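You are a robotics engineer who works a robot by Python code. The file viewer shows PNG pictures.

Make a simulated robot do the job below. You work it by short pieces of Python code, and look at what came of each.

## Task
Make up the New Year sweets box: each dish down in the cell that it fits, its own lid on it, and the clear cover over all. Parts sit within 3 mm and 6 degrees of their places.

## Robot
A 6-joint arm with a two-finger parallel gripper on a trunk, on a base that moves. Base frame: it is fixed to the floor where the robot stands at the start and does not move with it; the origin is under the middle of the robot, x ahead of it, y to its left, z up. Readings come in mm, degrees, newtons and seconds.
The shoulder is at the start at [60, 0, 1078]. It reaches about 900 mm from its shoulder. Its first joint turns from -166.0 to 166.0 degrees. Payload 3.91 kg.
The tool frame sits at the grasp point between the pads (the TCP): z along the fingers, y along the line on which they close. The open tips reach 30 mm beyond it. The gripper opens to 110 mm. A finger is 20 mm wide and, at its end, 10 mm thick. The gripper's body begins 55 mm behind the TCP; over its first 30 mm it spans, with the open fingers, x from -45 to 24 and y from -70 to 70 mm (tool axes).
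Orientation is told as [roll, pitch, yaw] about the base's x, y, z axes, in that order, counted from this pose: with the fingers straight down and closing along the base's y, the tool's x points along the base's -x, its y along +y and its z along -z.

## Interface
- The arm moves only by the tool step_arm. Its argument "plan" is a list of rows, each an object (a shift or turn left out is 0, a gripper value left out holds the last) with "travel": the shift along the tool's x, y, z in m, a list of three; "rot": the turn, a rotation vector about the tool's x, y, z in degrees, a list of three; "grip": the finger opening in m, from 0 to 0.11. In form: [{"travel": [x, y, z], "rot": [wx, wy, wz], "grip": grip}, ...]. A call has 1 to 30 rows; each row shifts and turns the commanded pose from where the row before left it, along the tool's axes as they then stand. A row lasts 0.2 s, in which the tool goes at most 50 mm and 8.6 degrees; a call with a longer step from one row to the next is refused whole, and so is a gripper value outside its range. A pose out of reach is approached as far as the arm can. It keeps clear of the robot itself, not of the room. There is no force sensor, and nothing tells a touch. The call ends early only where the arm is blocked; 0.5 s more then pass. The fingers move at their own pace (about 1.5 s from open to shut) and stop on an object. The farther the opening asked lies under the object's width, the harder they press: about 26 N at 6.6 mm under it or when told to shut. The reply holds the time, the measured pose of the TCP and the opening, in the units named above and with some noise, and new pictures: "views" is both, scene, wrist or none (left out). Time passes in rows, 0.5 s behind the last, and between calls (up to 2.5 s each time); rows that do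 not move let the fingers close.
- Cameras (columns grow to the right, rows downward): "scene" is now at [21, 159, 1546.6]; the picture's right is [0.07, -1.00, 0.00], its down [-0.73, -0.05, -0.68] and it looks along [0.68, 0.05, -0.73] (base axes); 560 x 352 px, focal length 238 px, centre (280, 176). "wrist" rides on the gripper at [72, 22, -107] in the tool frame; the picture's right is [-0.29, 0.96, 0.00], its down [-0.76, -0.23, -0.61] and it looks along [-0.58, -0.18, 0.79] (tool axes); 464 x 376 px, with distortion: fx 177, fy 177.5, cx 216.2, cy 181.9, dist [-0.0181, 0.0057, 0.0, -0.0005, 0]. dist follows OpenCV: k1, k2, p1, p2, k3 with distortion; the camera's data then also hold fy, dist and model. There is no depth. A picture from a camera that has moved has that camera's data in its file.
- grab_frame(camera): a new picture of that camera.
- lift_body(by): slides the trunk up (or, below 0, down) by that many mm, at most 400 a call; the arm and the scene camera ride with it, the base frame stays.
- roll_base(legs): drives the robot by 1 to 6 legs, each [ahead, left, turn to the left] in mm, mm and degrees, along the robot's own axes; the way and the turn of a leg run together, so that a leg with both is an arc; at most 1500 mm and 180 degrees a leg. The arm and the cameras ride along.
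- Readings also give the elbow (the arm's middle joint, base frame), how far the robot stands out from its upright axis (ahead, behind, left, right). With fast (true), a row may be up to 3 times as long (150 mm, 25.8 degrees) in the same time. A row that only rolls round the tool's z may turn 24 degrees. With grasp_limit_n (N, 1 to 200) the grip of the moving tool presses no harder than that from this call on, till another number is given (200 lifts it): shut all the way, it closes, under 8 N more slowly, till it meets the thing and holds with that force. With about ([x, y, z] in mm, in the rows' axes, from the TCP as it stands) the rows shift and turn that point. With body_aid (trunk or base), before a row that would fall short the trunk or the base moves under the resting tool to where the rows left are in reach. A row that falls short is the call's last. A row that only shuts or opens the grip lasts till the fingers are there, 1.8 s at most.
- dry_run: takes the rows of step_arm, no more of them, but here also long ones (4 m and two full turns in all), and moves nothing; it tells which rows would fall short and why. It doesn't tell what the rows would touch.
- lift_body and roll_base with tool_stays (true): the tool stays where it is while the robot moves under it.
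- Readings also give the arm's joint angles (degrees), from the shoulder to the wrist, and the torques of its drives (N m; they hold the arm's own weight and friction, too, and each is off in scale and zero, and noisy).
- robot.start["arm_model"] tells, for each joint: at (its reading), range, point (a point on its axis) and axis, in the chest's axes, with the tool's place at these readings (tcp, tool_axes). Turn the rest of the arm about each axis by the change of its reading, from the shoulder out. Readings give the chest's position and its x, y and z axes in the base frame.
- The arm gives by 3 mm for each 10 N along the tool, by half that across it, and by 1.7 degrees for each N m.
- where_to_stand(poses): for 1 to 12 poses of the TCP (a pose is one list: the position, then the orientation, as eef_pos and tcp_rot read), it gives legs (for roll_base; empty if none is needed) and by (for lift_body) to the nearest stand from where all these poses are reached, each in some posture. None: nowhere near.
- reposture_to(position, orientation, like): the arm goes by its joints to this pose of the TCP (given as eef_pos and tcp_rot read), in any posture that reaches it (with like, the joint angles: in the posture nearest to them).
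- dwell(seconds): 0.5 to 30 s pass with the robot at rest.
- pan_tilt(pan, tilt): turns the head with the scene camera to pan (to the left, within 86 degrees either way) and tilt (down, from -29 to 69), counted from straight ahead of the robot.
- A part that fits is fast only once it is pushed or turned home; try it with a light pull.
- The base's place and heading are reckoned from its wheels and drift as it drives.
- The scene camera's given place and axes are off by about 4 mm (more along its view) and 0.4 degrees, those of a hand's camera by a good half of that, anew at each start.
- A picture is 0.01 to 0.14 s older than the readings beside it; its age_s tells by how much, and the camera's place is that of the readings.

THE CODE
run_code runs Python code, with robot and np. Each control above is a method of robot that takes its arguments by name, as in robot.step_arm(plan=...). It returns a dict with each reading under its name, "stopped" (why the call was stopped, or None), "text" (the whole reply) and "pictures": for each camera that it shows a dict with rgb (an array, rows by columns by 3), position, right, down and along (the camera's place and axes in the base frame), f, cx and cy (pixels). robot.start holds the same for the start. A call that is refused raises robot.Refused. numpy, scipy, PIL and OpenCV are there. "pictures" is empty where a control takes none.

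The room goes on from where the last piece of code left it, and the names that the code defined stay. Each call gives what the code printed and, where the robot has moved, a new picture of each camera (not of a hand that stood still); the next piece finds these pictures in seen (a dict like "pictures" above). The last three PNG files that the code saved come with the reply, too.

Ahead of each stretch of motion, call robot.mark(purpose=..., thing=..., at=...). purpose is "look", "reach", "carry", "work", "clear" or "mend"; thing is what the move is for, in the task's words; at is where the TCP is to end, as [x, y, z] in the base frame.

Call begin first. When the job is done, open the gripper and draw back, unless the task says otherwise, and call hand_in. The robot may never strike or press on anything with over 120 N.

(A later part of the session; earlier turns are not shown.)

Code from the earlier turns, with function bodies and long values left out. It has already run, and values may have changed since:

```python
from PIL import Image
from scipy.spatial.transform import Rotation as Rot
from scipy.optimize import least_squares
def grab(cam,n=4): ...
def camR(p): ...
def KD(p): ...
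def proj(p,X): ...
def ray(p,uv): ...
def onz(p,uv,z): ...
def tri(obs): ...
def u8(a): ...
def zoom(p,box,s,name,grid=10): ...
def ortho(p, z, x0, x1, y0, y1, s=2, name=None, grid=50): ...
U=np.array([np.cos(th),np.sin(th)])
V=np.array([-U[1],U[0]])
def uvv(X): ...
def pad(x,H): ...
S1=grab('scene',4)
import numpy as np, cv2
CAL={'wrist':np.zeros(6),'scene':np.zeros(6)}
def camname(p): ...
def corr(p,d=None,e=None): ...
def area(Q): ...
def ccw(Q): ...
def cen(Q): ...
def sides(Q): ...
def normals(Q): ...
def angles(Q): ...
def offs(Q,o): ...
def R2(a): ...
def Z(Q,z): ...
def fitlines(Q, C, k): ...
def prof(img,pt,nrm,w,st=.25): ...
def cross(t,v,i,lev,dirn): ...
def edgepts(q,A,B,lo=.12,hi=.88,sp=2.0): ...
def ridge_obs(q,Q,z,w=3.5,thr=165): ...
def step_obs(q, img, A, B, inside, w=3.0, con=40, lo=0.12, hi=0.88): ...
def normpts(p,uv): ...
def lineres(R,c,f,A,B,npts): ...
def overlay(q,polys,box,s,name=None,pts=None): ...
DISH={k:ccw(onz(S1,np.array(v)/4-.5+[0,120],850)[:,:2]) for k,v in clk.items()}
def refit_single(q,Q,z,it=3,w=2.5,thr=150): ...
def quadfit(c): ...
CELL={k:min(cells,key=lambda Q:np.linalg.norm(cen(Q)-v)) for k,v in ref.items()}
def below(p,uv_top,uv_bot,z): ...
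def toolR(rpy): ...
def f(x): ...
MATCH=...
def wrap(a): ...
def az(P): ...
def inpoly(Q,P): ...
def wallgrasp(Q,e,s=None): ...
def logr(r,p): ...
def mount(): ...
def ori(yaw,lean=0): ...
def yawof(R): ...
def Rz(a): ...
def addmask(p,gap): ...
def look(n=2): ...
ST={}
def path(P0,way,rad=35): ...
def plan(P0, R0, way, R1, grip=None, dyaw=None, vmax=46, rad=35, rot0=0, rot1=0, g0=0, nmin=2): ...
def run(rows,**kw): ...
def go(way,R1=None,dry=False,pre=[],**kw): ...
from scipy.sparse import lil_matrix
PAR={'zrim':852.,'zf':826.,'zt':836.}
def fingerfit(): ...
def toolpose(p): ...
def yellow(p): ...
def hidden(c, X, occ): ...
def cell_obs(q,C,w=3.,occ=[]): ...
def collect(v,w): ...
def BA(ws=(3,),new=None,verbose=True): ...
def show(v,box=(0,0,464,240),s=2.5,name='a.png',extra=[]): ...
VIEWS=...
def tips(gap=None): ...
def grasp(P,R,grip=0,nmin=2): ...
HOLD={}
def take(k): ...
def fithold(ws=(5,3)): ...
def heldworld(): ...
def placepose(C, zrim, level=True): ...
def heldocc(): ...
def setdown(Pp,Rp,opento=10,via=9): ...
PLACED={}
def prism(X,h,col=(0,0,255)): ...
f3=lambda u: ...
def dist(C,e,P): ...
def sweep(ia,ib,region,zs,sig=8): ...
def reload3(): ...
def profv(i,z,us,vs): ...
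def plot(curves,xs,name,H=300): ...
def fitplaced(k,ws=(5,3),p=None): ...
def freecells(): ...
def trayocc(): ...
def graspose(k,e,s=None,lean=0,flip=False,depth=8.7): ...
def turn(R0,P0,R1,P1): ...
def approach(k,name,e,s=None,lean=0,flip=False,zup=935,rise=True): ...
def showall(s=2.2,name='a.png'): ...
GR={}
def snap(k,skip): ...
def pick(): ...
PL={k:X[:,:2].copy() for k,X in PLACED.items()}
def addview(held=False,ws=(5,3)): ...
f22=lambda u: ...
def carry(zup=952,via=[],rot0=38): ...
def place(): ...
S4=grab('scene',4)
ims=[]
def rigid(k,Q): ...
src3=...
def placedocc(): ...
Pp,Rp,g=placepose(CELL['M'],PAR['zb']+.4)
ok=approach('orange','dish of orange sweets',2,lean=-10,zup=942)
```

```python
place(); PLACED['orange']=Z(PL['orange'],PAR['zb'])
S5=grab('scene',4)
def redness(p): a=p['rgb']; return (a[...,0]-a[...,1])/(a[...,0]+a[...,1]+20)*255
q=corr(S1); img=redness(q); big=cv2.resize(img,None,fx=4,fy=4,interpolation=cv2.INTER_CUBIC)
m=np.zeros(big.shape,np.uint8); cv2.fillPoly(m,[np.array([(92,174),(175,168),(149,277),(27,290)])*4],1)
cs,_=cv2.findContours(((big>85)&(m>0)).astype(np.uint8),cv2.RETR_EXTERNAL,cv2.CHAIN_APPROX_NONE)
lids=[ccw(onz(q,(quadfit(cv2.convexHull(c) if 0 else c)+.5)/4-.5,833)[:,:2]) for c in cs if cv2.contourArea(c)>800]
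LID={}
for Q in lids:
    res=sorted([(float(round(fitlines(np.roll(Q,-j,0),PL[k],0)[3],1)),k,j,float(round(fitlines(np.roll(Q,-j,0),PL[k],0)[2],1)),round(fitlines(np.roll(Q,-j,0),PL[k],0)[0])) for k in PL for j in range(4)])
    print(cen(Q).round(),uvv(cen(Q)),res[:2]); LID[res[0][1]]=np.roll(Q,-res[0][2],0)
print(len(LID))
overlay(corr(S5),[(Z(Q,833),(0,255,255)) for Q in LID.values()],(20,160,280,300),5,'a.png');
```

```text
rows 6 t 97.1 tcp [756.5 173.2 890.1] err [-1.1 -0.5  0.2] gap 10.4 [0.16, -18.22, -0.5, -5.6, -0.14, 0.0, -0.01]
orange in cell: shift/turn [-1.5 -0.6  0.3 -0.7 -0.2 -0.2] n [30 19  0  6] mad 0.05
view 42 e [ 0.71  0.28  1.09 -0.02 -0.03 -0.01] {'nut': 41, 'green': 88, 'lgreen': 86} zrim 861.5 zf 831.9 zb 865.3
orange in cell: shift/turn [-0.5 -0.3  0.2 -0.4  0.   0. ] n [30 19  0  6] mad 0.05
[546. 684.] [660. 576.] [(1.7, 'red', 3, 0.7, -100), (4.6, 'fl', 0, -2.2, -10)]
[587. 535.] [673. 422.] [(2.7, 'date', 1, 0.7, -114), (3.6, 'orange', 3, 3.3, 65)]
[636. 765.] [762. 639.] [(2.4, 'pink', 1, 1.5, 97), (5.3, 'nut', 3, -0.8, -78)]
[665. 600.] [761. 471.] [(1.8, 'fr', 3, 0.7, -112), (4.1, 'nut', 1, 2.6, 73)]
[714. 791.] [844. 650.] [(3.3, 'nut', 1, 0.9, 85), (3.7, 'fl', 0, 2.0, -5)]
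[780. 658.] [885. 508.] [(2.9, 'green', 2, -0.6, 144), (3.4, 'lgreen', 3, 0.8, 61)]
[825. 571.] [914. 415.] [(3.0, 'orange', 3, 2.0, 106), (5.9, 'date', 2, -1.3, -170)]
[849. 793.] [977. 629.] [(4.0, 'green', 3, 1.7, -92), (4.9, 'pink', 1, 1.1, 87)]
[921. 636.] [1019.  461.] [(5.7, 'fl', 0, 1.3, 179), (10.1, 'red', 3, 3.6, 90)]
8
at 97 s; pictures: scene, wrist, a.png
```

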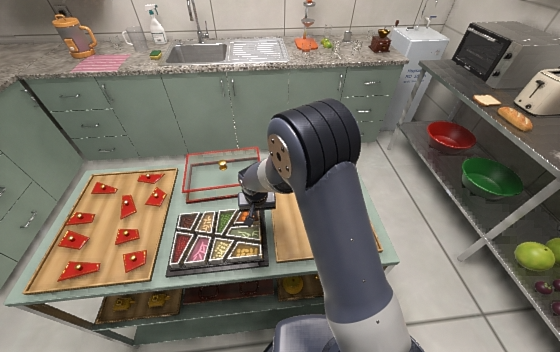

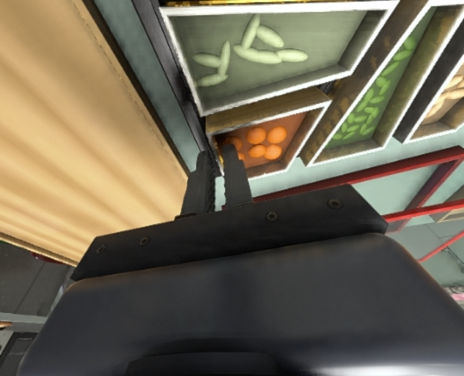

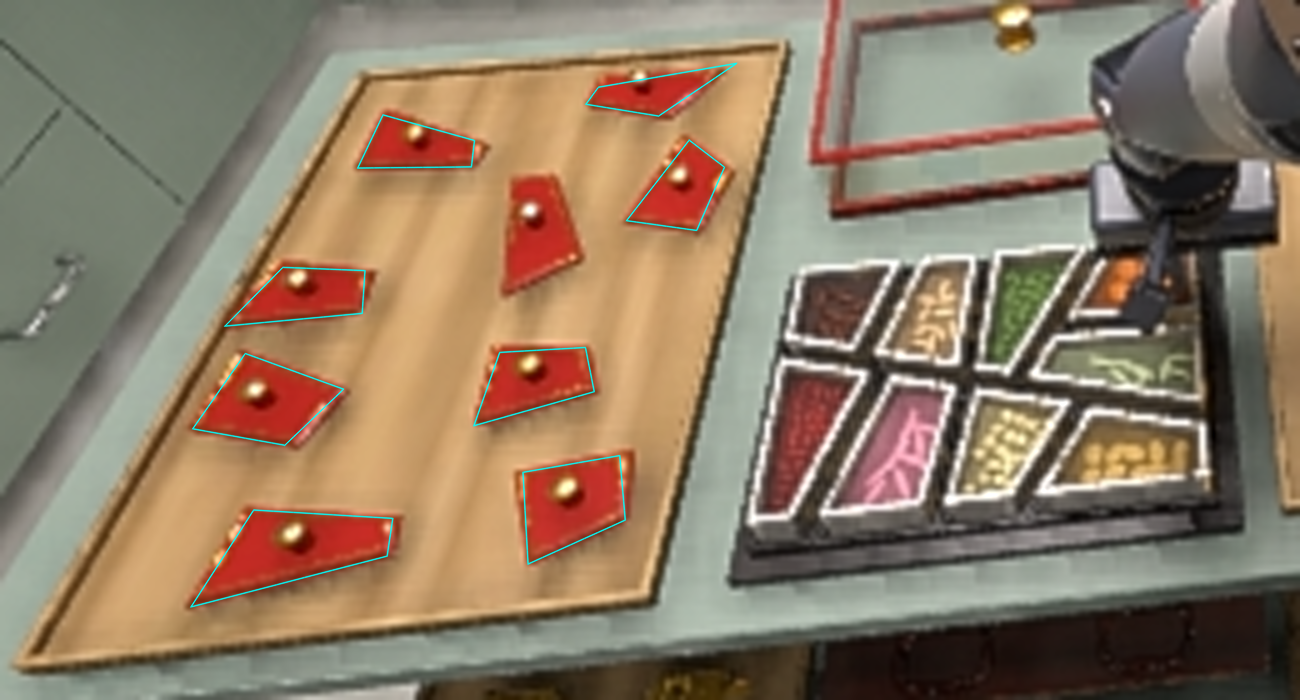

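```python
a=overlay(corr(VIEWS[33]['p']),[],(340,0,464,215),5); b=overlay(corr(VIEWS[6]['p']),[],(340,0,464,215),5); c=overlay(corr(VIEWS[17]['p']),[],(340,0,464,215),5)
Image.fromarray(np.hstack([a,b,c])).save('a.png')
for i in(33,6,17): print(corr(VIEWS[i]['p'])['position'])
```

```text
[ 637.05601148  443.68160231 1008.51666163]
[ 568.85960502  407.22322615 1049.03129117]
[ 649.30432622  335.60706366 1009.28674997]
at 97 s; pictures: a.png
```

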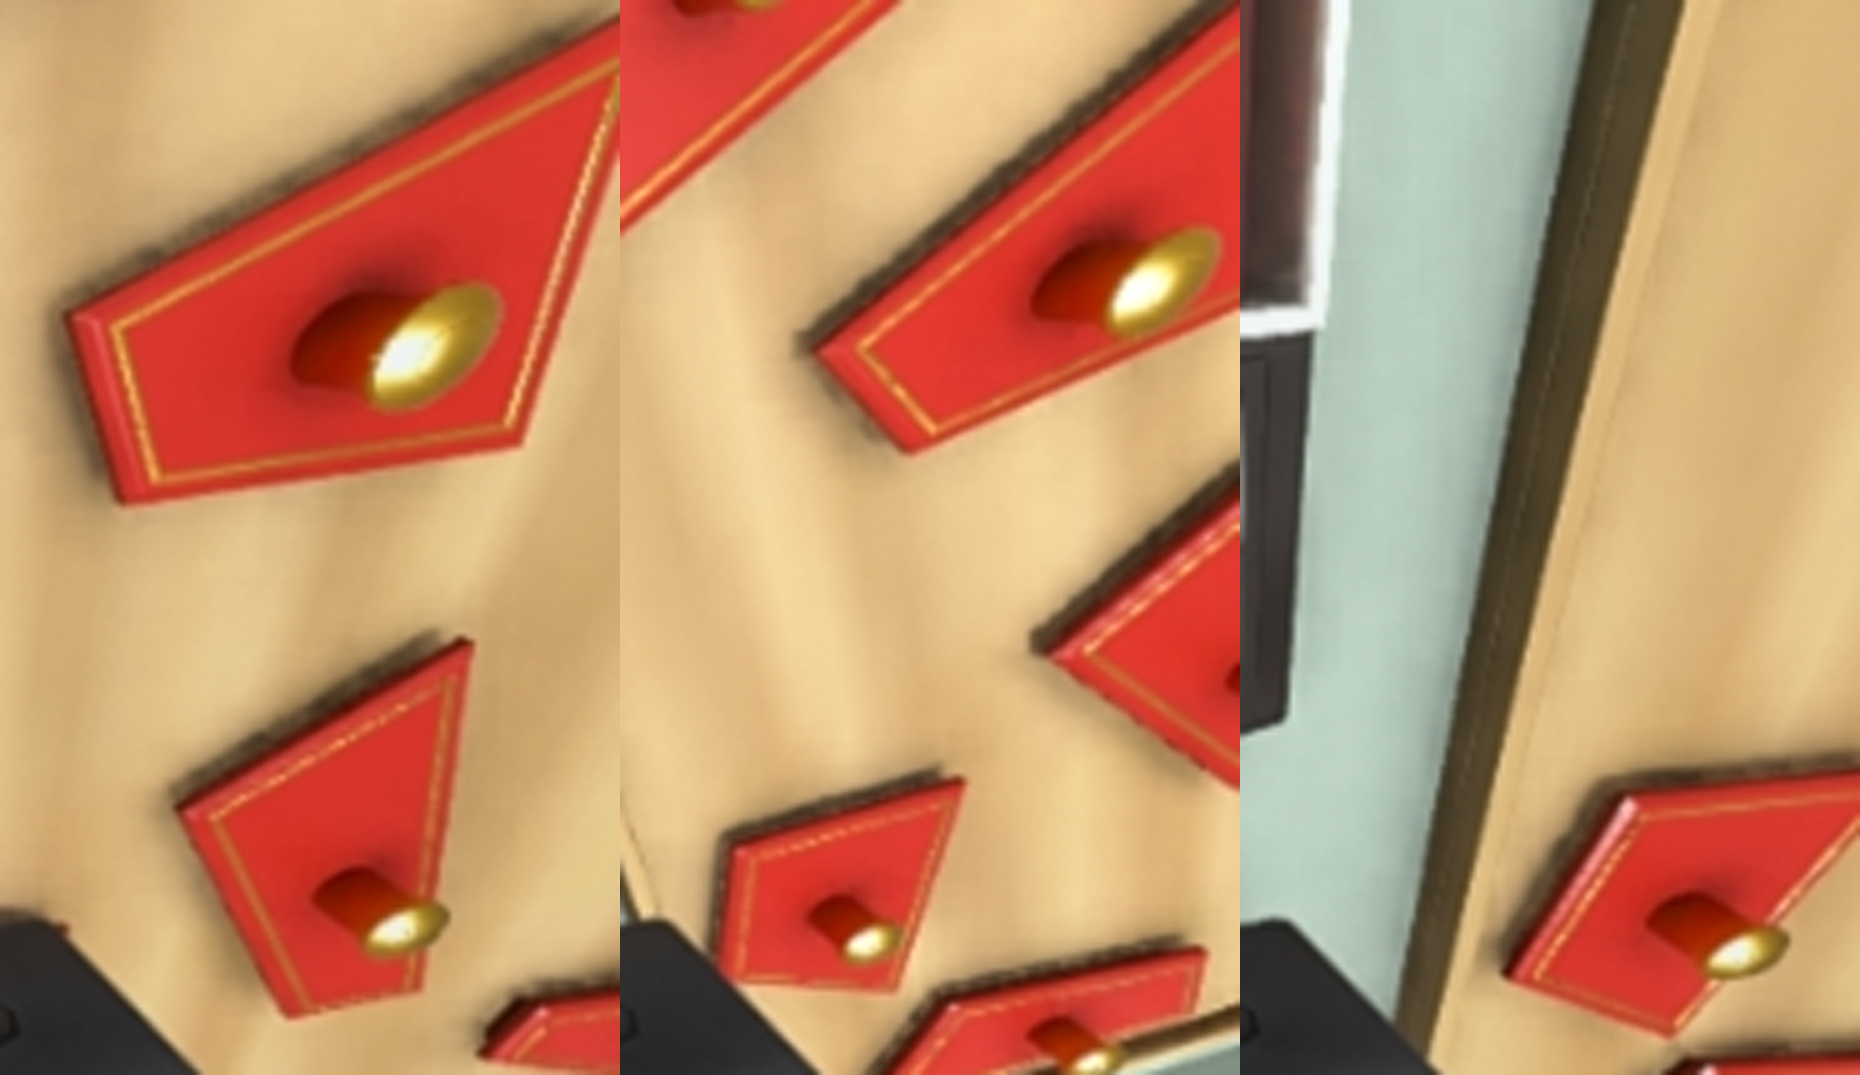

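```python
src6=r'''
def gold_obs(q,P,w=3.):
    a=q['rgb']; G=a[...,1]; out=[]
    for e in range(4):
        for X,uv,n in edgepts(q,P[e],P[(e+1)%4],.1,.9):
            d=np.linalg.norm(X-q['position']); k=int((1.6+.9*q['f']/d)/.25)
            t,v=prof(G,uv,n,w+4); _,rr=prof(a[...,0],uv,n,w+4); vs=np.convolve(v,[.25,.5,.25],'same')
            idx=np.where(abs(t)<=w)[0]; idx=idx[(idx-k>=0)&(idx+k<len(t))]
            L=np.array([v[i-k:i].min() for i in idx]); Rr=np.array([v[i+1:i+k+1].min() for i in idx])
            il=idx-k+np.array([v[i-k:i].argmin() for i in idx]); ir=idx+1+np.array([v[i+1:i+k+1].argmin() for i in idx])
            red=(rr[il]>1.55*v[il])&(rr[ir]>1.55*v[ir])&(rr[il]>60)&(rr[ir]>60)
            _,bb=prof(a[...,2],uv,n,w+4)
            sc=np.where(red&(v[idx]-bb[idx]>12),vs[idx]-np.maximum(L,Rr)-1.5*abs(t[idx]),-99); j=sc.argmax()
            if sc[j]<14: continue
            i=idx[j]; c0=cross(t,v,i,(v[i]+L[j])/2,-1); c1=cross(t,v,i,(v[i]+Rr[j])/2,1)
            if c0 is None or c1 is None: continue
            out.append((e,*(uv+n*(c0+c1)/2)))
    return np.array(out).reshape(-1,3)
def shape(k): return offs(CELL[MATCH[k][0]],-2.3)
def posed(k,x,o=0):
    S=shape(k); return (offs(S,o)-cen(S))@R2(x[2]).T+x[:2]
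def poseof(k,Q):
    S=shape(k); a,t,*_=fitlines(S-cen(S),Q,0); return np.r_[t,a]
'''
exec(src6)
f5=lambda u,off=0:(np.array(u)-[off,0]+.5)/5-.5+[340,0]
c33,c6,c17=[corr(VIEWS[i]['p']) for i in(33,6,17)]
print('gold corner fr',tri([(c33,f5((113,331))),(c6,f5((1085,654),620))]))
print('gold corner orange',tri([(c33,f5((210,818))),(c6,f5((745,857),620))]),tri([(c33,f5((210,818))),(c17,f5((1637,812),1240))]))
print('knob cap orange',tri([(c33,f5((404,930))),(c6,f5((872,946),620))]))
for j,Q in zip(['red','date','pink','fr','nut','lgreen','orange','green','fl'],sorted(lids,key=lambda Q:cen(Q)[0])):
    b=min(range(4),key=lambda r:fitlines(np.roll(Q,-r,0),shape(j),0)[3]); LID[j]=np.roll(Q,-b,0)
LP={k:poseof(k,Q) for k,Q in LID.items()}
print({k:v.round().tolist() for k,v in LP.items()})
```

```text
gold corner fr (array([640.77917983, 478.87082552, 968.95437804]), [array([ 51.1, -18.2]), array([-22.4,   6.4])])
gold corner orange (array([642.37162149, 453.34927754, 989.45128607]), [array([-64.3, -62.8]), array([18.1, 12. ])]) (array([986.2992713 , 885.23079655, 566.74042712]), [array([-8.7,  8.9]), array([10.1, -9.9])])
knob cap orange (array([643.02060657, 453.83660792, 997.35952888]), [array([-44.9, -47.2]), array([8.7, 7. ])])
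{'red': [546.0, 684.0, 99.0], 'date': [588.0, 536.0, 113.0], 'pink': [636.0, 766.0, -96.0], 'fr': [665.0, 600.0, 113.0], 'nut': [715.0, 792.0, -85.0], 'green': [849.0, 795.0, 91.0], 'orange': [826.0, 571.0, -106.0], 'fl': [918.0, 640.0, -179.0], 'lgreen': [782.0, 658.0, -61.0]}
at 97 s; pictures: none, as the robot has not moved
```

```python
PAR.update(zl=834.,og=-3.)
def fitlids(views,keys,ws=(9,5,3),free=True):
    for w in ws:
        obs=[]
        for q in views:
            for k in keys:
                o=gold_obs(q,Z(posed(k,LP[k],PAR['og']),PAR['zl']),w)
                if len(o)>2: obs.append((camR(q),q['position'],keys.index(k),o[:,0].astype(int),normpts(q,o[:,1:3]),o[:,1:3],q))
        x0=np.r_[PAR['zl'],PAR['og'],np.concatenate([LP[k] for k in keys])]
        def f(x):
            res=[]
            for R,c,i,e,N,*_ in obs:
                P=Z(posed(keys[i],x[2+3*i:5+3*i],x[1]),x[0]); res.append(lineres(R,c,177,P[e],P[(e+1)%4],N))
            return np.concatenate(res+[(x-x0)*np.r_[[.05 if free else 50]*2,[.03]*(len(x)-2)]])
        s=least_squares(f,x0,loss='cauchy',f_scale=.7 if w<6 else 2); x=s.x; PAR['zl'],PAR['og']=x[:2]
        for i,k in enumerate(keys): LP[k]=x[2+3*i:5+3*i]
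    print('zl,og',x[:2].round(2),'mad %.2f'%np.median(abs(s.fun)),len(s.fun)); return obs
vs_=[corr(VIEWS[i]['p']) for i in(6,7,13,17,33,34)]
obs=fitlids(vs_,list(LP),(12,8,5,3))
print({k:v.round(1).tolist() for k,v in LP.items()})
ims=[overlay(q,[(Z(posed(k,LP[k],PAR['og']),PAR['zl']),(0,255,255)) for k in LP]+[(Z(posed(k,LP[k],1.5),PAR['zl']),(0,0,255)) for k in LP],(340,0,464,215),5,pts=np.vstack([o[5] for o in obs if o[6] is q])) for q in (vs_[4],vs_[0],vs_[3])]
Image.fromarray(np.hstack(ims)).save('a.png')
```

```text
zl,og [837.46  -3.1 ] mad 0.13 712
{'red': [546.2, 684.4, 99.4], 'date': [587.5, 534.6, 114.2], 'pink': [636.1, 765.7, -96.4], 'fr': [665.1, 600.5, 112.4], 'nut': [715.1, 791.6, -84.5], 'green': [849.1, 793.3, 92.6], 'orange': [826.5, 571.0, -104.3], 'fl': [920.7, 639.3, -182.8], 'lgreen': [780.1, 659.0, -60.3]}
at 97 s; pictures: a.png
```

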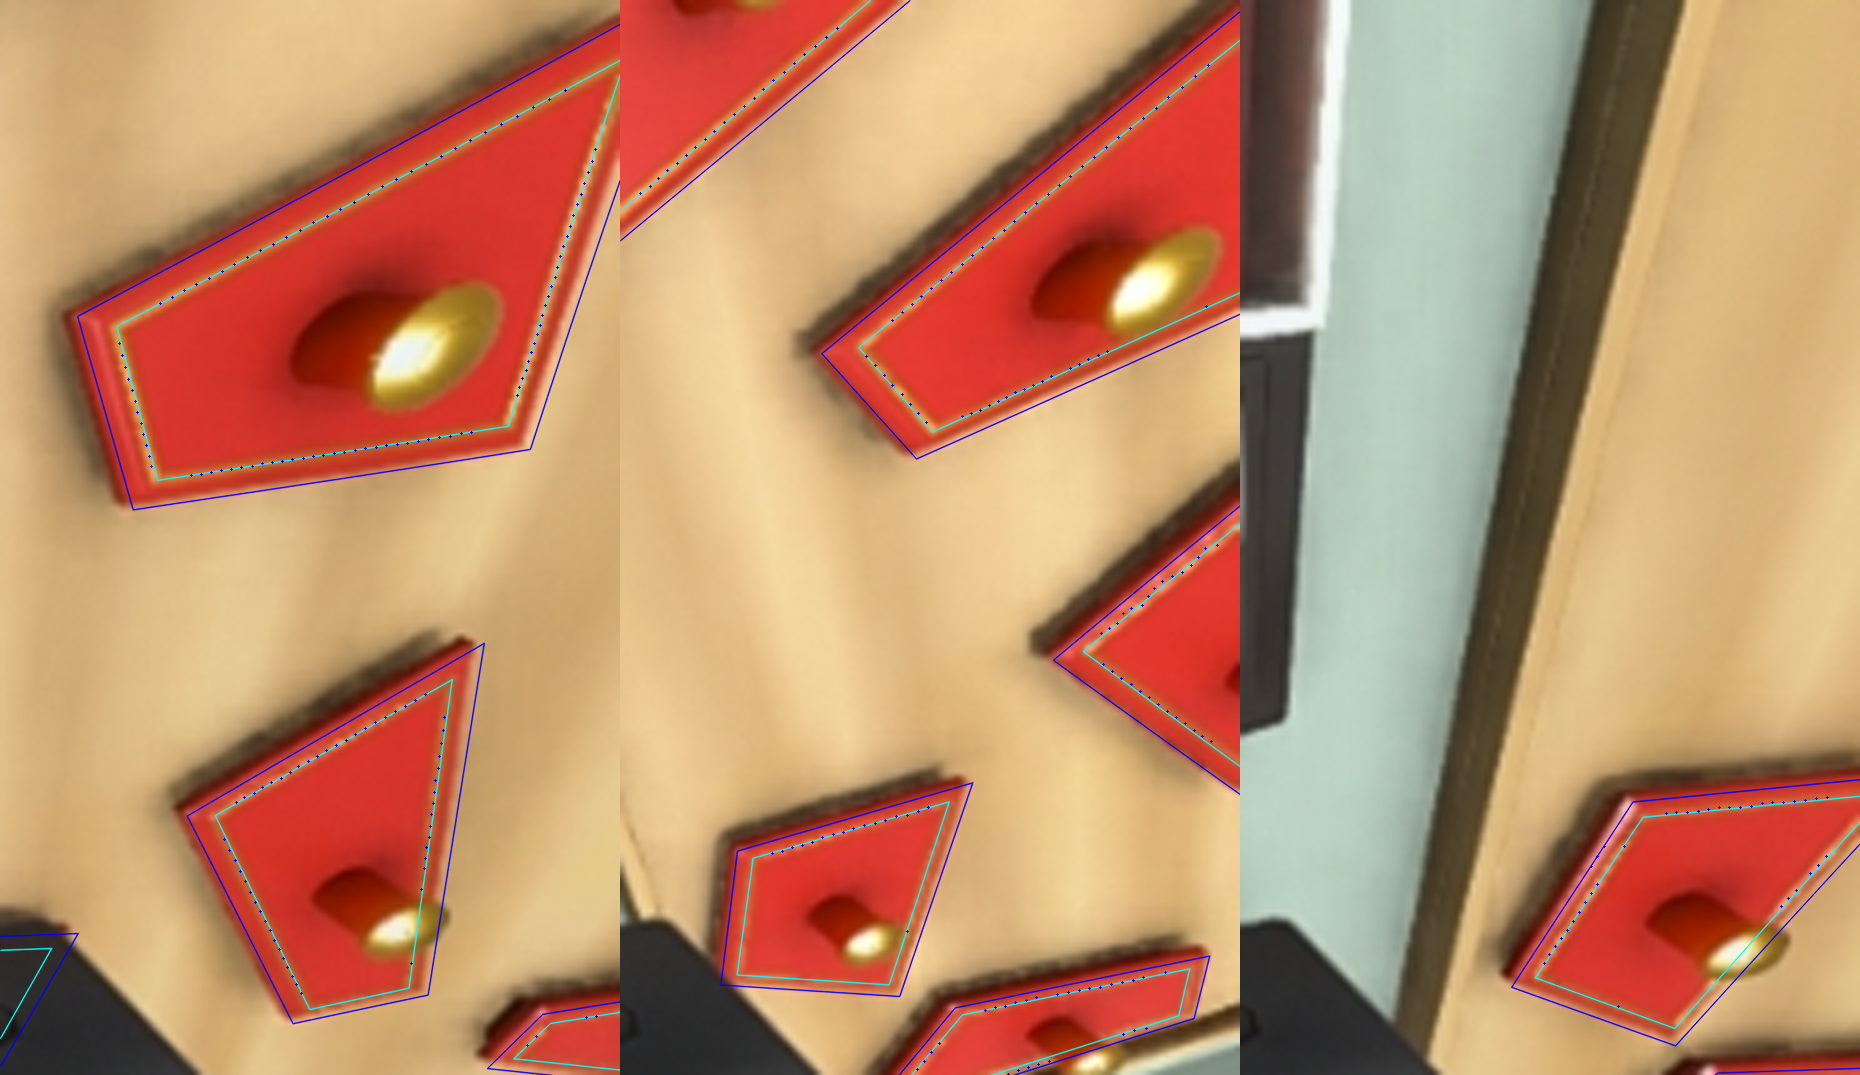

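```python
def circ(c,r,z,n=16): a=np.linspace(0,2*np.pi,n,endpoint=False); return Z(np.c_[c[0]+r*np.cos(a),c[1]+r*np.sin(a)],z)
q33,q6,q17=vs_[4],vs_[0],vs_[3]
# cap ellipse points clicked in the picture above
caps=[(q33,'fr',0,[(368,385),(395,409),(440,396),(487,350),(501,312),(478,283),(430,297),(385,342)]),(q6,'date',620,[(1105,318),(1128,338),(1175,318),(1212,277),(1221,248),(1200,228),(1155,245),(1117,284)]),
 (q33,'lgreen',0,[(358,938),(385,958),(425,947),(448,918),(425,901),(385,910)]),(q17,'lgreen',1240,[(1700,960),(1728,980),(1770,966),(1789,941),(1765,925),(1725,933)])]
def f(x):
    res=[]
    for q,k,off,pts in caps:
        P=onz(q,f5(pts,off),x[0])[:,:2]; res.append(np.linalg.norm(P-LP[k][:2],axis=1)-x[1])
    return np.concatenate(res)
s=least_squares(f,[855,7.5]); print('cap',s.x.round(1),s.fun.round(1))
print('base',[np.linalg.norm(onz(q33,f5(u),PAR['zl'])[0,:2]-LP['fr'][:2]).round(1) for u in[(290,358),(310,320),(350,293),(305,380)]])
# silhouette bottom edge of the plate
for q,k,off,u in[(q33,'fr',0,(66,318)),(q33,'fr',0,(119,503)),(q33,'lgreen',0,(176,808)),(q17,'lgreen',1240,(1505,973))]:
    Q=posed(k,LP[k],1.5); j=np.linalg.norm(proj(q,Z(Q,835))-f5(u,off),axis=1).argmin()
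    s=least_squares(lambda z:proj(q,np.r_[Q[j],z])[0]-f5(u,off),[834.]); print(k,s.x.round(1),s.fun.round(1))
ims=[overlay(q,[(circ(LP[k],6.5,PAR['zl']),(0,255,255)) for k in LP]+[(circ(LP[k],7.7,854.5),(0,255,0)) for k in LP]+[(Z(posed(k,LP[k],1.5),PAR['zl']-4),(0,0,255)) for k in LP],box,8) for q,box in ((q33,(345,40,455,105)),(q17,(354,150,464,215)))]
Image.fromarray(np.hstack(ims)).save('a.png')
```

```text
cap [883.5  69.2] [-31.7 -36.5 -41.3 -43.6 -42.  -36.7 -32.5 -30.8   2.3   8.5  11.1   9.2
   5.9   0.2  -3.   -1.7 -16.6 -26.1 -30.5 -26.6 -18.7 -14.6  73.2  65.8
  59.7  59.4  65.7  71.9]
base [np.float64(9.3), np.float64(8.4), np.float64(6.3), np.float64(8.2)]
fr [834.6] [ 0.1 -0.7]
fr [833.5] [-0.1  0.2]
lgreen [834.1] [ 0. -0.]
lgreen [705.] [ 26.1 -62.7]
at 97 s; pictures: a.png
```

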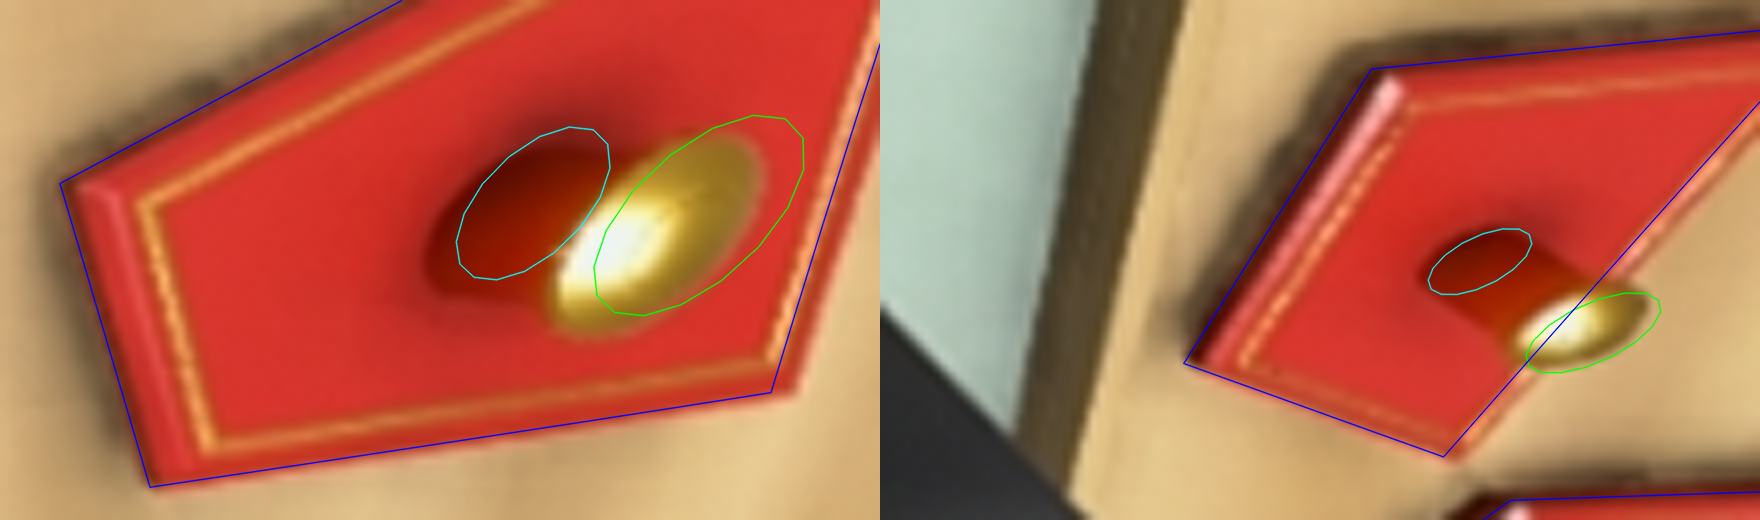

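```python
from scipy.optimize import linprog
def cheb(Q):
    n=normals(Q); s=linprog([0,0,-1],np.c_[n,np.ones(4)],(n*Q).sum(1),bounds=[(None,None)]*3); return s.x[:2]
kn=[(q33,0,caps[0][3],[(290,358),(300,332),(322,308),(352,293),(303,380)]),(q6,620,caps[1][3],[(1031,298),(1045,270),(1068,251),(1095,241),(1045,317)]),
    (q33,0,caps[2][3],[(314,893),(326,877),(350,867),(372,870)]),(q17,1240,caps[3][3],[(1646,921),(1660,902),(1685,893),(1708,896)])]
ks=[min(LP,key=lambda k:np.linalg.norm(onz(q,f5(b[0],off),837)[0,:2]-LP[k][:2])) for q,off,c,b in kn]; print(ks)
def f(x):
    res=[]
    for i,(q,off,c,b) in enumerate(kn):
        C=x[3+2*i:5+2*i]
        res+=[np.linalg.norm(onz(q,f5(c,off),x[0])[:,:2]-C,axis=1)-x[1],np.linalg.norm(onz(q,f5(b,off),PAR['zl'])[:,:2]-C,axis=1)-x[2]]
    return np.concatenate(res)
s=least_squares(f,np.r_[854,7.7,6.5,np.concatenate([LP[k][:2] for k in ks])]); print(s.x[:3].round(1),np.abs(s.fun).max().round(1))
for i,k in enumerate(ks):
    C=s.x[3+2*i:5+2*i]; Q=posed(k,LP[k]); print(k,'knob-centroid',(C-cen(Q)).round(1),'knob-vertexmean',(C-Q.mean(0)).round(1),'knob-cheb',(C-cheb(Q)).round(1))
```

```text
['fr', 'fr', 'lgreen', 'orange']
[853.9   8.5   6.3] 2.2
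fr knob-centroid [ 1.2 -2.4] knob-vertexmean [-0.1  0.1] knob-cheb [ 2.7 -8.4]
fr knob-centroid [ 1.3 -2. ] knob-vertexmean [0.  0.5] knob-cheb [ 2.8 -8. ]
lgreen knob-centroid [4.4 1.3] knob-vertexmean [-0.2 -0.8] knob-cheb [22.1 13.1]
orange knob-centroid [-1.4 -2.6] knob-vertexmean [-1.  -0.7] knob-cheb [ 5.2 -1.2]
at 97 s; pictures: none, as the robot has not moved
```

```python
def knob(k): return posed(k,LP[k]).mean(0)
D=V*552-U*3
robot.mark(purpose='clear',thing='dish of orange sweets',at=[*(knob('red')-D).round(0).tolist(),975])
go([np.r_[ST['P'][:2],940],np.r_[knob('red')-D,975]],ori(45),grip=30,g0=18,rot0=14,rad=20)
VIEWS.append(dict(p=ST['p'],dishes=[],cells=[],occ=placedocc(),placed=list(PL))); BA((4,3),new=1)
for k in PL: print(k,fitlines(PL[k],CELL[MATCH[k][0]],0)[0].round(1),(cen(PL[k])-cen(shape(k))).round(1),end='; ')
h=np.radians(0.246); leg=[D[0]*np.cos(h)+D[1]*np.sin(h),-D[0]*np.sin(h)+D[1]*np.cos(h),0]; print(leg)
S6=grab('scene',4)
robot.mark(purpose='reach',thing='lid of the red-seed dish',at=[*knob('red').round(1).tolist(),871])
r=robot.roll_base(legs=[[float(x) for x in leg]]); print(r['text'])
ST['r']=r; ST['gap']=r['finger_gap']; p=look(); ST['p']=p; ST['P'],ST['R']=toolpose(p); S7=grab('scene',4)
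overlay(corr(p),[(Z(posed(k,LP[k],PAR['og']),PAR['zl']),(0,255,255)) for k in LP]+[(Z(PL[k],PAR['zb']),(255,0,255)) for k in PL],(0,0,464,240),3,'a.png');
```

```text
rows 7 t 99.5 tcp [650.7 132.9 975.8] err [ 1.1 -2.2  0.8] [0.19 0.01 0.03] gap 30.4 j [-36.5, 26.3, 0.0, 103.9, 0.2, 49.6, -8.5]
wrist [-1.51 -0.72 -1.11  0.12 -0.    0.03] sd [0.18 0.7  0.88 0.04 0.04 0.03] z [861.6, 832.0, 839.2, 0.2, 865.4] [1.1 1.1 1.1 0.1 1.1] cam in tool [  72.    20.2 -102.5    9.2]
 view 40 wrist 1 mad 0.00 out 0 [0. 0. 0. 0. 0. 0.]
 view 41 wrist 224 mad 0.07 out 0 [-0.7   0.4   0.35 -0.02  0.   -0.04]
 view 42 wrist 216 mad 0.08 out 1 [ 0.57  0.38  0.99 -0.02 -0.03 -0.02]
 view 43 wrist 200 mad 0.08 out 0 [ 0.13 -0.4   0.13 -0.    0.    0.04]
red 0.2 [1.  1.2]; pink -0.1 [ 0.9 -0.6]; nut -0.1 [-0.7 -0.9]; green 0.1 [-0.2  0.5]; fr -0.8 [ 0.3 -0.6]; fl -0.1 [-0.7  0. ]; date 0.0 [ 0.2 -0.3]; lgreen 0.1 [0.5 0.6]; orange -0.1 [-0.4 -0.6]; [np.float64(-99.32002640406391), np.float64(542.9995693875788), 0]
t: 102.9
eef_pos: [547.9, 679.4, 970.8]
tcp_rot: [0.2, -0.1, 45.8]
finger_gap: 30.4
joint angles: [-36.5, 26.4, 0.0, 103.8, 0.2, 49.6, -8.5]
joint torques: [0.08, -12.87, -0.64, -5.66, -0.13, 0.12, -0.02]
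elbow: [358.2, 535.8, 1414.7]
trunk travel left (down, up): [-518.0, 72.0]
robot x, y, heading: [193.6, 450.8, 1.3]
stands out: [418.0, 296.0, 296.0, 296.0]
chest position: [192.5, 451.6, 1077.2]
chest axes: [[0.9998, 0.0173, -0.0004], [-0.0173, 0.9998, -0.001], [0.0004, 0.001, 1.0]]
head pan, tilt: [4.1, 47.2]
at 103 s; pictures: scene, wrist, a.png
```

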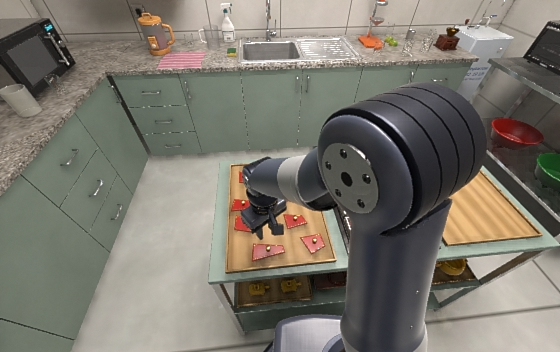

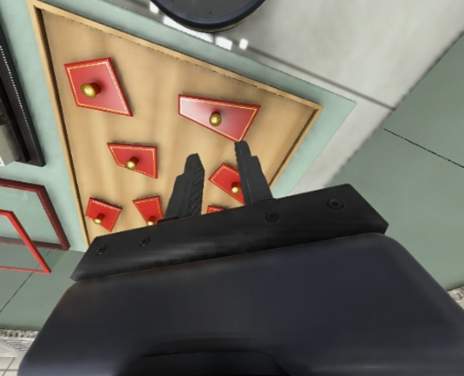

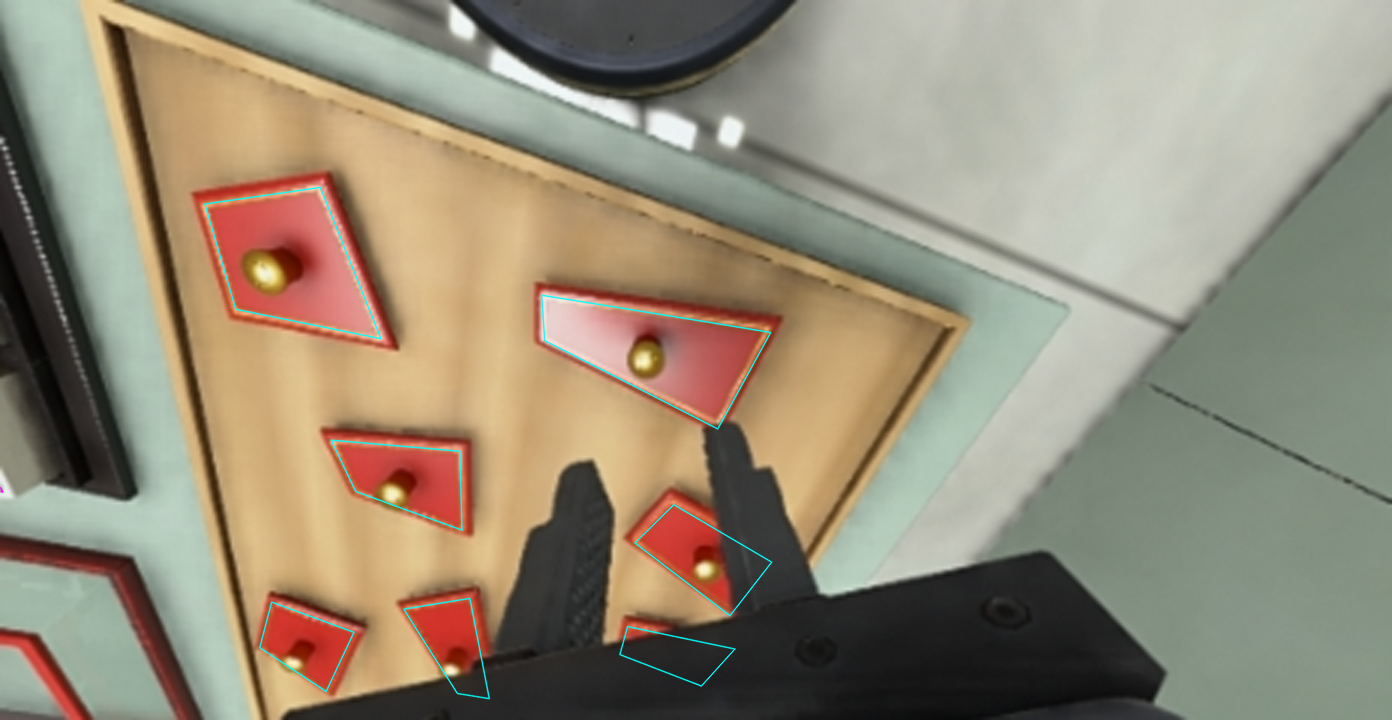

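```python
src7=r'''
from scipy.optimize._numdiff import approx_derivative,group_columns
def xf(Q,x,c): return (np.array(Q)-c)@R2(x[2]).T+c+x[:2]
def dishpose(k): return poseof(k,PL[k])
def lidocc(skip=None):
    return [(ccw(circ(posed(k,LB[k]).mean(0),6,0,8)[:,:2]),PAR['zlb'],PAR['zlb']+21) for k in LB]
def collect2(v,w):
    q=corr(v['p']); v['obs']={}; occ=v['occ']
    def vis(o,z): return o[[not hidden(q['position'],onz(q,u,z+1.5)[0],occ) for u in o[:,1:3]]] if len(o) else o
    for t,ks in (('p',v['placed']),('l',v['lids']),('b',v['onbox'])):
        for k in ks:
            if t=='p': o=vis(ridge_obs(q,PL[k],PAR['zb'],w,170),PAR['zb'])
            elif t=='l': o=vis(gold_obs(q,Z(posed(k,LP[k],PAR['og']),PAR['zl']),w),PAR['zl'])
            else: o=vis(gold_obs(q,Z(posed(k,LB[k],PAR['og']),PAR['zlb']),w),PAR['zlb'])
            if len(o)>2: v['obs'][t,k]=(o[:,0].astype(int),normpts(q,o[:,1:3]),o[:,1:3])
def BA2(ws=(3,),new=1):
    global PL
    for w in ws:
        for v in V2[-new:]: collect2(v,w)
        keys=sorted({k for v in V2 for k in v['obs'] if k[0]!='p'}); ix={k:6+3*i for i,k in enumerate(keys)}; v0=6+3*len(keys)
        x0=np.r_[BX['x'],PAR['zb'],PAR['zl'],PAR['zlb'],np.concatenate([(LP if t=='l' else LB)[k] for t,k in keys]),np.concatenate([v['p'].get('e',np.zeros(6)) for v in V2])]
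        mu=x0.copy(); mu[:3]=0; mu[3:6]=BX['z0']; mu[v0:]=0
        sg=np.r_[3,3,.5,.7,.7,1.5,np.tile([5,5,5],len(keys)),np.tile([.7,.7,.7,.07,.07,.07],len(V2))]
        Rs=[camR(v['p']) for v in V2]; S0_={k:offs(shape(k),PAR['og'])-cen(shape(k)) for k in MATCH}
        def f(x,pat=None):
            res=[]
            for i,v in enumerate(V2):
                d=CAL['wrist']+x[v0+6*i:v0+6*i+6]; R=Rs[i]@Rot.from_rotvec(np.radians(d[3:])).as_matrix(); c=v['p']['position']+Rs[i]@d[:3]
                for k,o in v['obs'].items():
                    if k[0]=='p': P=Z(xf(BX['PL'][k[1]],x[:3],BX['c']),x[3]); cols=[0,1,2,3]
                    else: y=x[ix[k]:ix[k]+3]; P=Z(S0_[k[1]]@R2(y[2]).T+y[:2],x[4 if k[0]=='l' else 5]); cols=[4,5,*range(ix[k],ix[k]+3)]
                    rr=lineres(R,c,177,P[o[0]],P[(o[0]+1)%4],o[1])
                    if pat is not None: pat.append((len(rr),cols+[*range(v0+6*i,v0+6*i+6)],i,k,rr))
                    res.append(np.sign(rr)*np.sqrt(np.log1p((rr/.45)**2))*.45/(.55 if k[0]=='p' else .75))
            for k in keys:
                if k[0]=='b':
                    dp=BX['dp'][k[1]]; y=x[ix[k]:ix[k]+3]; rr=np.r_[y[:2]-xf(dp[:2],x[:3],BX['c']),wrap(y[2]-dp[2]-x[2])]/.8; res.append(rr)
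                    if pat is not None: pat.append((3,[0,1,2,*range(ix[k],ix[k]+3)],-1,k,rr))
            return np.concatenate(res+[(x-mu)/sg])
        pat=[]; n=len(f(x0,pat)); J=lil_matrix((n,len(x0)),dtype=int); a=0
        for m,cols,*_ in pat: J[a:a+m,cols]=1; a+=m
        for i in range(len(x0)): J[a+i,i]=1
        J=J.tocsr(); g=group_columns(J); x=x0.copy(); lam=1e-4; fx=f(x)
        for it in range(25):
            Jm=approx_derivative(f,x,method='2-point',abs_step=1e-4,f0=fx,sparsity=(J,g)); H=(Jm.T@Jm).toarray(); b=Jm.T@fx
            for _ in range(8):
                dx=-np.linalg.solve(H+lam*np.diag(np.diag(H))*1e-2,b); fn=f(x+dx)
                if fn@fn<fx@fx: lam/=3; break
                lam*=8
            else: break
            x=x+dx; done=fx@fx-fn@fn<.02; fx=fn
            if done: break
        BX['x']=x[:3]; PAR['zb'],PAR['zl'],PAR['zlb']=x[3:6]
        for k in PL: PL[k]=xf(BX['PL'][k],x[:3],BX['c'])
        for k in keys: (LP if k[0]=='l' else LB)[k[1]]=x[ix[k]:ix[k]+3]
        for i,v in enumerate(V2): v['p']['e']=x[v0+6*i:v0+6*i+6]
    pat=[]; f(x,pat); rr=np.concatenate([q[4] for q in pat if q[2]==len(V2)-1]+[[0]]); ST['P'],ST['R']=toolpose(ST['p'])
    print('view',len(V2)-1,'e',V2[-1]['p']['e'][:3].round(1),'box',x[:3].round(2),'z',x[3:6].round(1),'mad %.2f'%np.median(abs(rr)),{k[0]+':'+k[1]:len(o[0]) for k,o in V2[-1]['obs'].items()})
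def heldlidocc():
    X=heldworld(); return [(ccw(offs(X[:,:2],4.6)),X[:,2].min()-10,X[:,2].max()+1),(ccw(circ(X.mean(0),7,0,8)[:,:2]),X[:,2].min(),X[:,2].max()+21)]
def addview2(held=False,ws=(5,3),skip=None):
    near=lambda c:np.linalg.norm(c[:2]-ST['P'][:2])<230
    occ=lidocc()+(heldlidocc() if held else [])
    V2.append(dict(p=ST['p'],occ=occ,lids=[k for k in lidtray if near(LP[k])],onbox=[k for k in LB if near(LB[k]) and k!=skip],placed=[k for k in PL if k not in LB and near(cen(PL[k])) and k!=skip]))
    BA2(ws)
def show2(s=2.2,name='a.png',box=(0,0,464,240),held=False):
    v=V2[-1]; pts=np.vstack([o[2] for o in v['obs'].values()]) if v['obs'] else None
    P=[(Z(posed(k,LP[k],PAR['og']),PAR['zl']),(0,255,255)) for k in lidtray]+[(Z(posed(k,LB[k],PAR['og']),PAR['zlb']),(0,255,0)) for k in LB]+[(Z(PL[k],PAR['zb']),(255,0,255)) for k in PL if k not in LB]
    if held: P.append((heldworld(),(255,255,255))); pts=HOLD['pts'] if pts is None else np.vstack([pts,HOLD['pts']])
    return overlay(corr(v['p']),P,box,s,name,pts)
def lidgrasp(k,yaw,lean=0):
    R=ori(yaw,lean); c=np.r_[knob(k),PAR['zl']+12]   # the pads' middle line passes through the knob's axis 12 mm up
    d=(12-3.5-10*abs(np.sin(np.radians(lean))))/np.cos(np.radians(lean))
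    return c+R[:,2]*(d-30),R
def lidapproach(k,name,yaw,lean=0,zup=935,rise=True):
    GR.update(k=k,name='lid of the '+name,a=(k,yaw,lean)); G,R=lidgrasp(*GR['a']); old=LP[k].copy()
    robot.mark(purpose='reach',thing=GR['name'],at=G.round(1).tolist())
    way=([np.r_[ST['P'][:2],zup],np.r_[G[:2],zup]] if rise else [])+[G+[0,0,30]]
    go(way,R,grip=30,g0=12*rise,rot0=16*rise,dyaw=turn(ST['R'],ST['P'],R,G),rad=18)
    addview2(ws=(6,3)); G,R=lidgrasp(*GR['a']); o=V2[-1]['obs'].get(('l',k)); n=np.bincount(o[0],minlength=4) if o else np.zeros(4)
    print('edges',n,'moved',(LP[k]-old).round(1),'to go',(G-ST['P']).round(1))
    return (n>=4).sum()>=3 and np.abs(LP[k]-old).max()<4
def fitlidhold(ws=(4,3),loose=1):
    p=ST['p']; P,Rt=toolpose(p); q=corr(p); R=camR(q); c0=HOLD['X0'].mean(0)-[0,0,12]
    def model(x): return (HOLD['X0']-c0)@Rot.from_rotvec(np.radians(x[3:])).as_matrix().T+c0+x[:3]
    x=HOLD['x']
    for w in ws:
        o=gold_obs(q,model(x)@Rt.T+P,w); N=normpts(q,o[:,1:3]); e=o[:,0].astype(int)
        def f(x):
            X=model(x)@Rt.T+P; return lineres(R,q['position'],q['f'],X[e],X[(e+1)%4],N)
        s=least_squares(lambda x:np.r_[np.sign(f(x))*np.sqrt(np.log1p((f(x)/.6)**2))*.6,x/[2,2,.6,.5*loose,.5*loose,3]],x); x=s.x
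    HOLD['x']=x; HOLD['X']=model(x); HOLD['pts']=o[:,1:3]; mad=np.median(abs(f(x)))
    print('in hand',x.round(2),'n',np.bincount(e,minlength=4),'mad %.2f'%mad); return mad<.3 and len(e)>20
def lidpick():
    k=GR['k']; G,R=lidgrasp(*GR['a']); r=grasp(G,R); lidtray.remove(k); addview2(ws=(3,))
    HOLD.clear(); HOLD.update(k=k,X0=(Z(posed(k,LP[k],PAR['og']),PAR['zl'])-ST['P'])@ST['R'],R0=ST['R'].copy(),x=np.zeros(6)); ok=fitlidhold()
    return ok and 9<r['finger_gap']<19
def lidplacepose(dz=0): return placepose(offs(PL[GR['k']],PAR['og']),PAR['zlb']+dz)
def lidcarry(zup=942,via=[],rot0=25):
    Pp,Rp,g=lidplacepose(); robot.mark(purpose='carry',thing=GR['name'],at=Pp.round(1).tolist())
    go([np.r_[ST['P'][:2],zup]]+via+[np.r_[Pp[:2],zup],Pp+[0,0,15]],Rp,rot0=rot0,rot1=18,dyaw=turn(ST['R'],ST['P'],Rp,Pp),rad=20)
    fitlidhold(); addview2(True,(5,3)); ok=fitlidhold((3,)); Pp,Rp,g=lidplacepose()
    print('to go',(Pp-ST['P']).round(1),np.degrees(Rot.from_matrix(Rp@ST['R'].T).as_rotvec()).round(1),'gaps',g.round(1))
    return ok and np.linalg.norm((Pp-ST['P'])[:2])<5
def fitlidplaced(k,p=None,ws=(4,3),quiet=False):
    q=corr(p or ST['p']); R=camR(q); dp=dishpose(k); X0=Z(posed(k,dp,PAR['og'])-dp[:2],0); c=np.r_[dp[:2],PAR['zb']]
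    def model(x): return X0@Rot.from_rotvec(np.radians(x[3:])).as_matrix().T+c+x[:3]
    x=np.array([0,0,4.,0,0,0]); m=x.copy()
    for w in ws:
        o=gold_obs(q,model(x),w)
        if len(o)<6: return None
        N=normpts(q,o[:,1:3]); e=o[:,0].astype(int)
        def f(x):
            X=model(x); return np.r_[lineres(R,q['position'],q['f'],X[e],X[(e+1)%4],N)/.5,(x-m)/3*.7]
        s=least_squares(f,x,loss='soft_l1',f_scale=.7); x=s.x
    if not quiet: print(k,'lid on dish: shift, height over rim, turn',x.round(1),'n',np.bincount(e,minlength=4),'mad %.2f'%np.median(abs(s.fun[:-6]*.5)))
    return x,np.bincount(e,minlength=4)
def lidplace():
    k=GR['k']; Pp,Rp,g=lidplacepose(0.); setdown(Pp,Rp,opento=26,via=8); LB[k]=dishpose(k); addview2(ws=(3,)); fitlidplaced(k)
'''
exec(src7)
LP1={k:v.copy() for k,v in LP.items()}; PL1={k:v.copy() for k,v in PL.items()}
ks=['date','fr','orange','lgreen']; fitlids([corr(ST['p'])],ks+['red','pink'],(6,4,3),free=False)
c0=np.array([700,500.]); s=least_squares(lambda x:np.concatenate([np.r_[(xf(LP1[k][:2],x,c0)-LP[k][:2])*(1 if k in ks[:2] else .5),(LP1[k][2]+x[2]-LP[k][2])*.3] for k in ks]),np.zeros(3)); T12=s.x; print('T',T12.round(2),s.fun.round(1))
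for k in LP:
    if k not in ks+['red','pink']: LP[k]=np.r_[xf(LP1[k][:2],T12,c0),LP1[k][2]+T12[2]]
PL={k:xf(Q,T12,c0) for k,Q in PL1.items()}
PAR['zlb']=PAR['zb']+3.8
BX=dict(PL={k:v.copy() for k,v in PL.items()},c=np.mean([cen(Q) for Q in PL.values()],0),x=np.zeros(3),z0=[PAR['zb'],PAR['zl'],PAR['zlb']],dp={k:dishpose(k) for k in PL})
V2=[]; LB={}; lidtray=list(LP); SH=np.array([252.5,452.6])
addview2(); show2(3);
```

```text
zl,og [837.46  -3.1 ] mad 0.09 176
T [0.25 0.56 0.4 ] [-0.4 -0.1  0.   0.2 -0.1 -0.2  0.7 -0.3 -0.7 -0.2  0.7 -0.1]
view 0 e [-0.  -0.1  0.1] box [0. 0. 0.] z [865.4 837.5 869.2] mad 0.10 {'l:red': 39, 'l:date': 57, 'l:pink': 11, 'l:fr': 31}
at 103 s; pictures: a.png
```

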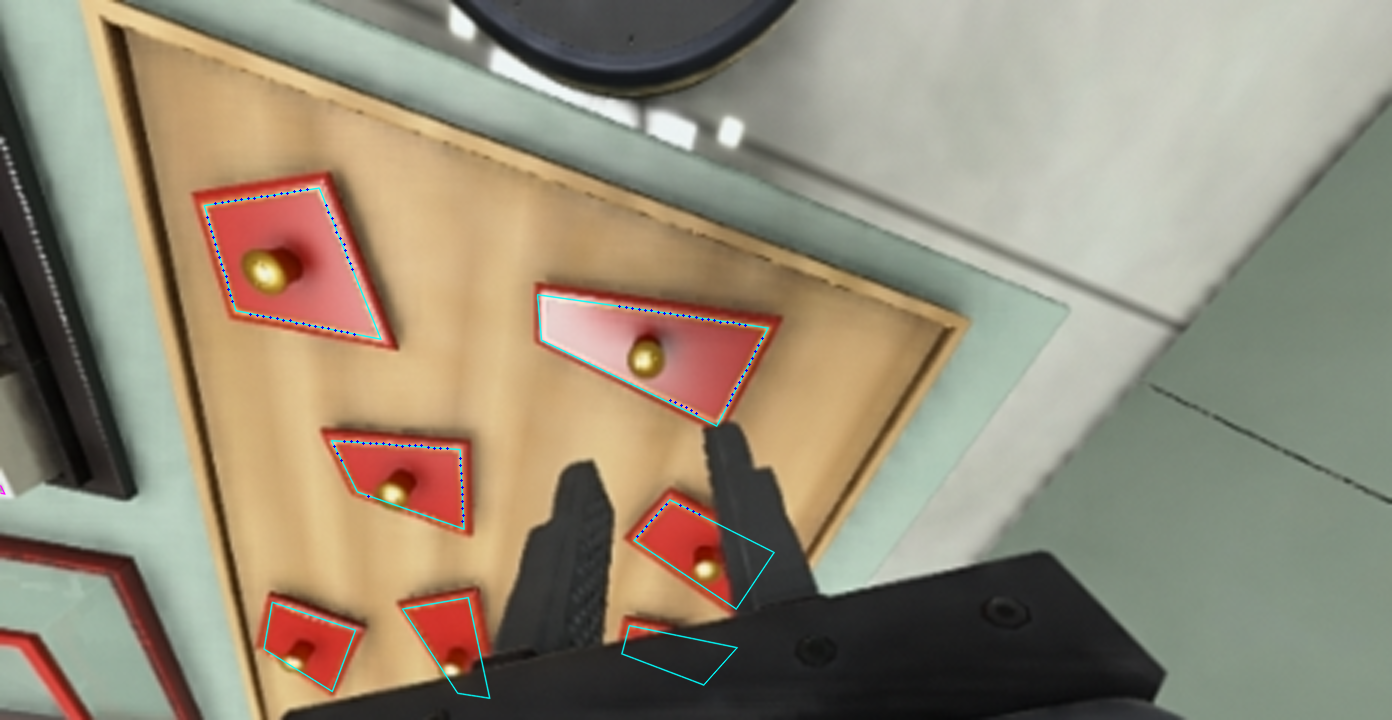

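```python
a,t,*_=fitlines(DISH['red'],PL1['red'],0); Qr=DISH['red']@R2(a).T+t; print(fitlines(DISH['red'],PL1['red'],0)[4].round(1),sides(Qr).round(1),sides(shape('red')).round(1))
CELL['E']=offs(Qr,2.3); BX['dp']={k:poseof(k,BX['PL'][k]) for k in PL}
BA2((4,3))
print(lidapproach('red','red-seed dish',45.8,rise=False)); show2(3)
```

```text
[-0.   0.1  0.   0.5  0.3  0.1  0.2 -0.3] [103.5  21.7  93.4  55.7] [106.8  23.9  95.1  56.9]
view 0 e [-0.  -0.1  0.1] box [0. 0. 0.] z [865.4 837.6 869.2] mad 0.09 {'l:red': 40, 'l:date': 57, 'l:pink': 11, 'l:fr': 32}
rows 4 t 104.8 tcp [546.  677.  902.9] err [-0.3 -0.   1.8] [ 0.22 -0.03  0.08] gap 30.4 j [-36.2, 36.2, 0.0, 106.6, 0.3, 37.0, -8.8]
view 1 e [ 0.2 -0.6  0.6] box [0. 0. 0.] z [865.4 838.1 869.2] mad 0.09 {'l:red': 40, 'l:date': 96, 'l:fr': 36}
edges [27  0 11  2] moved [ 0.1 -0.2 -0.1] to go [  0.6  -0.3 -30.5]
False
at 105 s; pictures: scene, wrist, a.png
```

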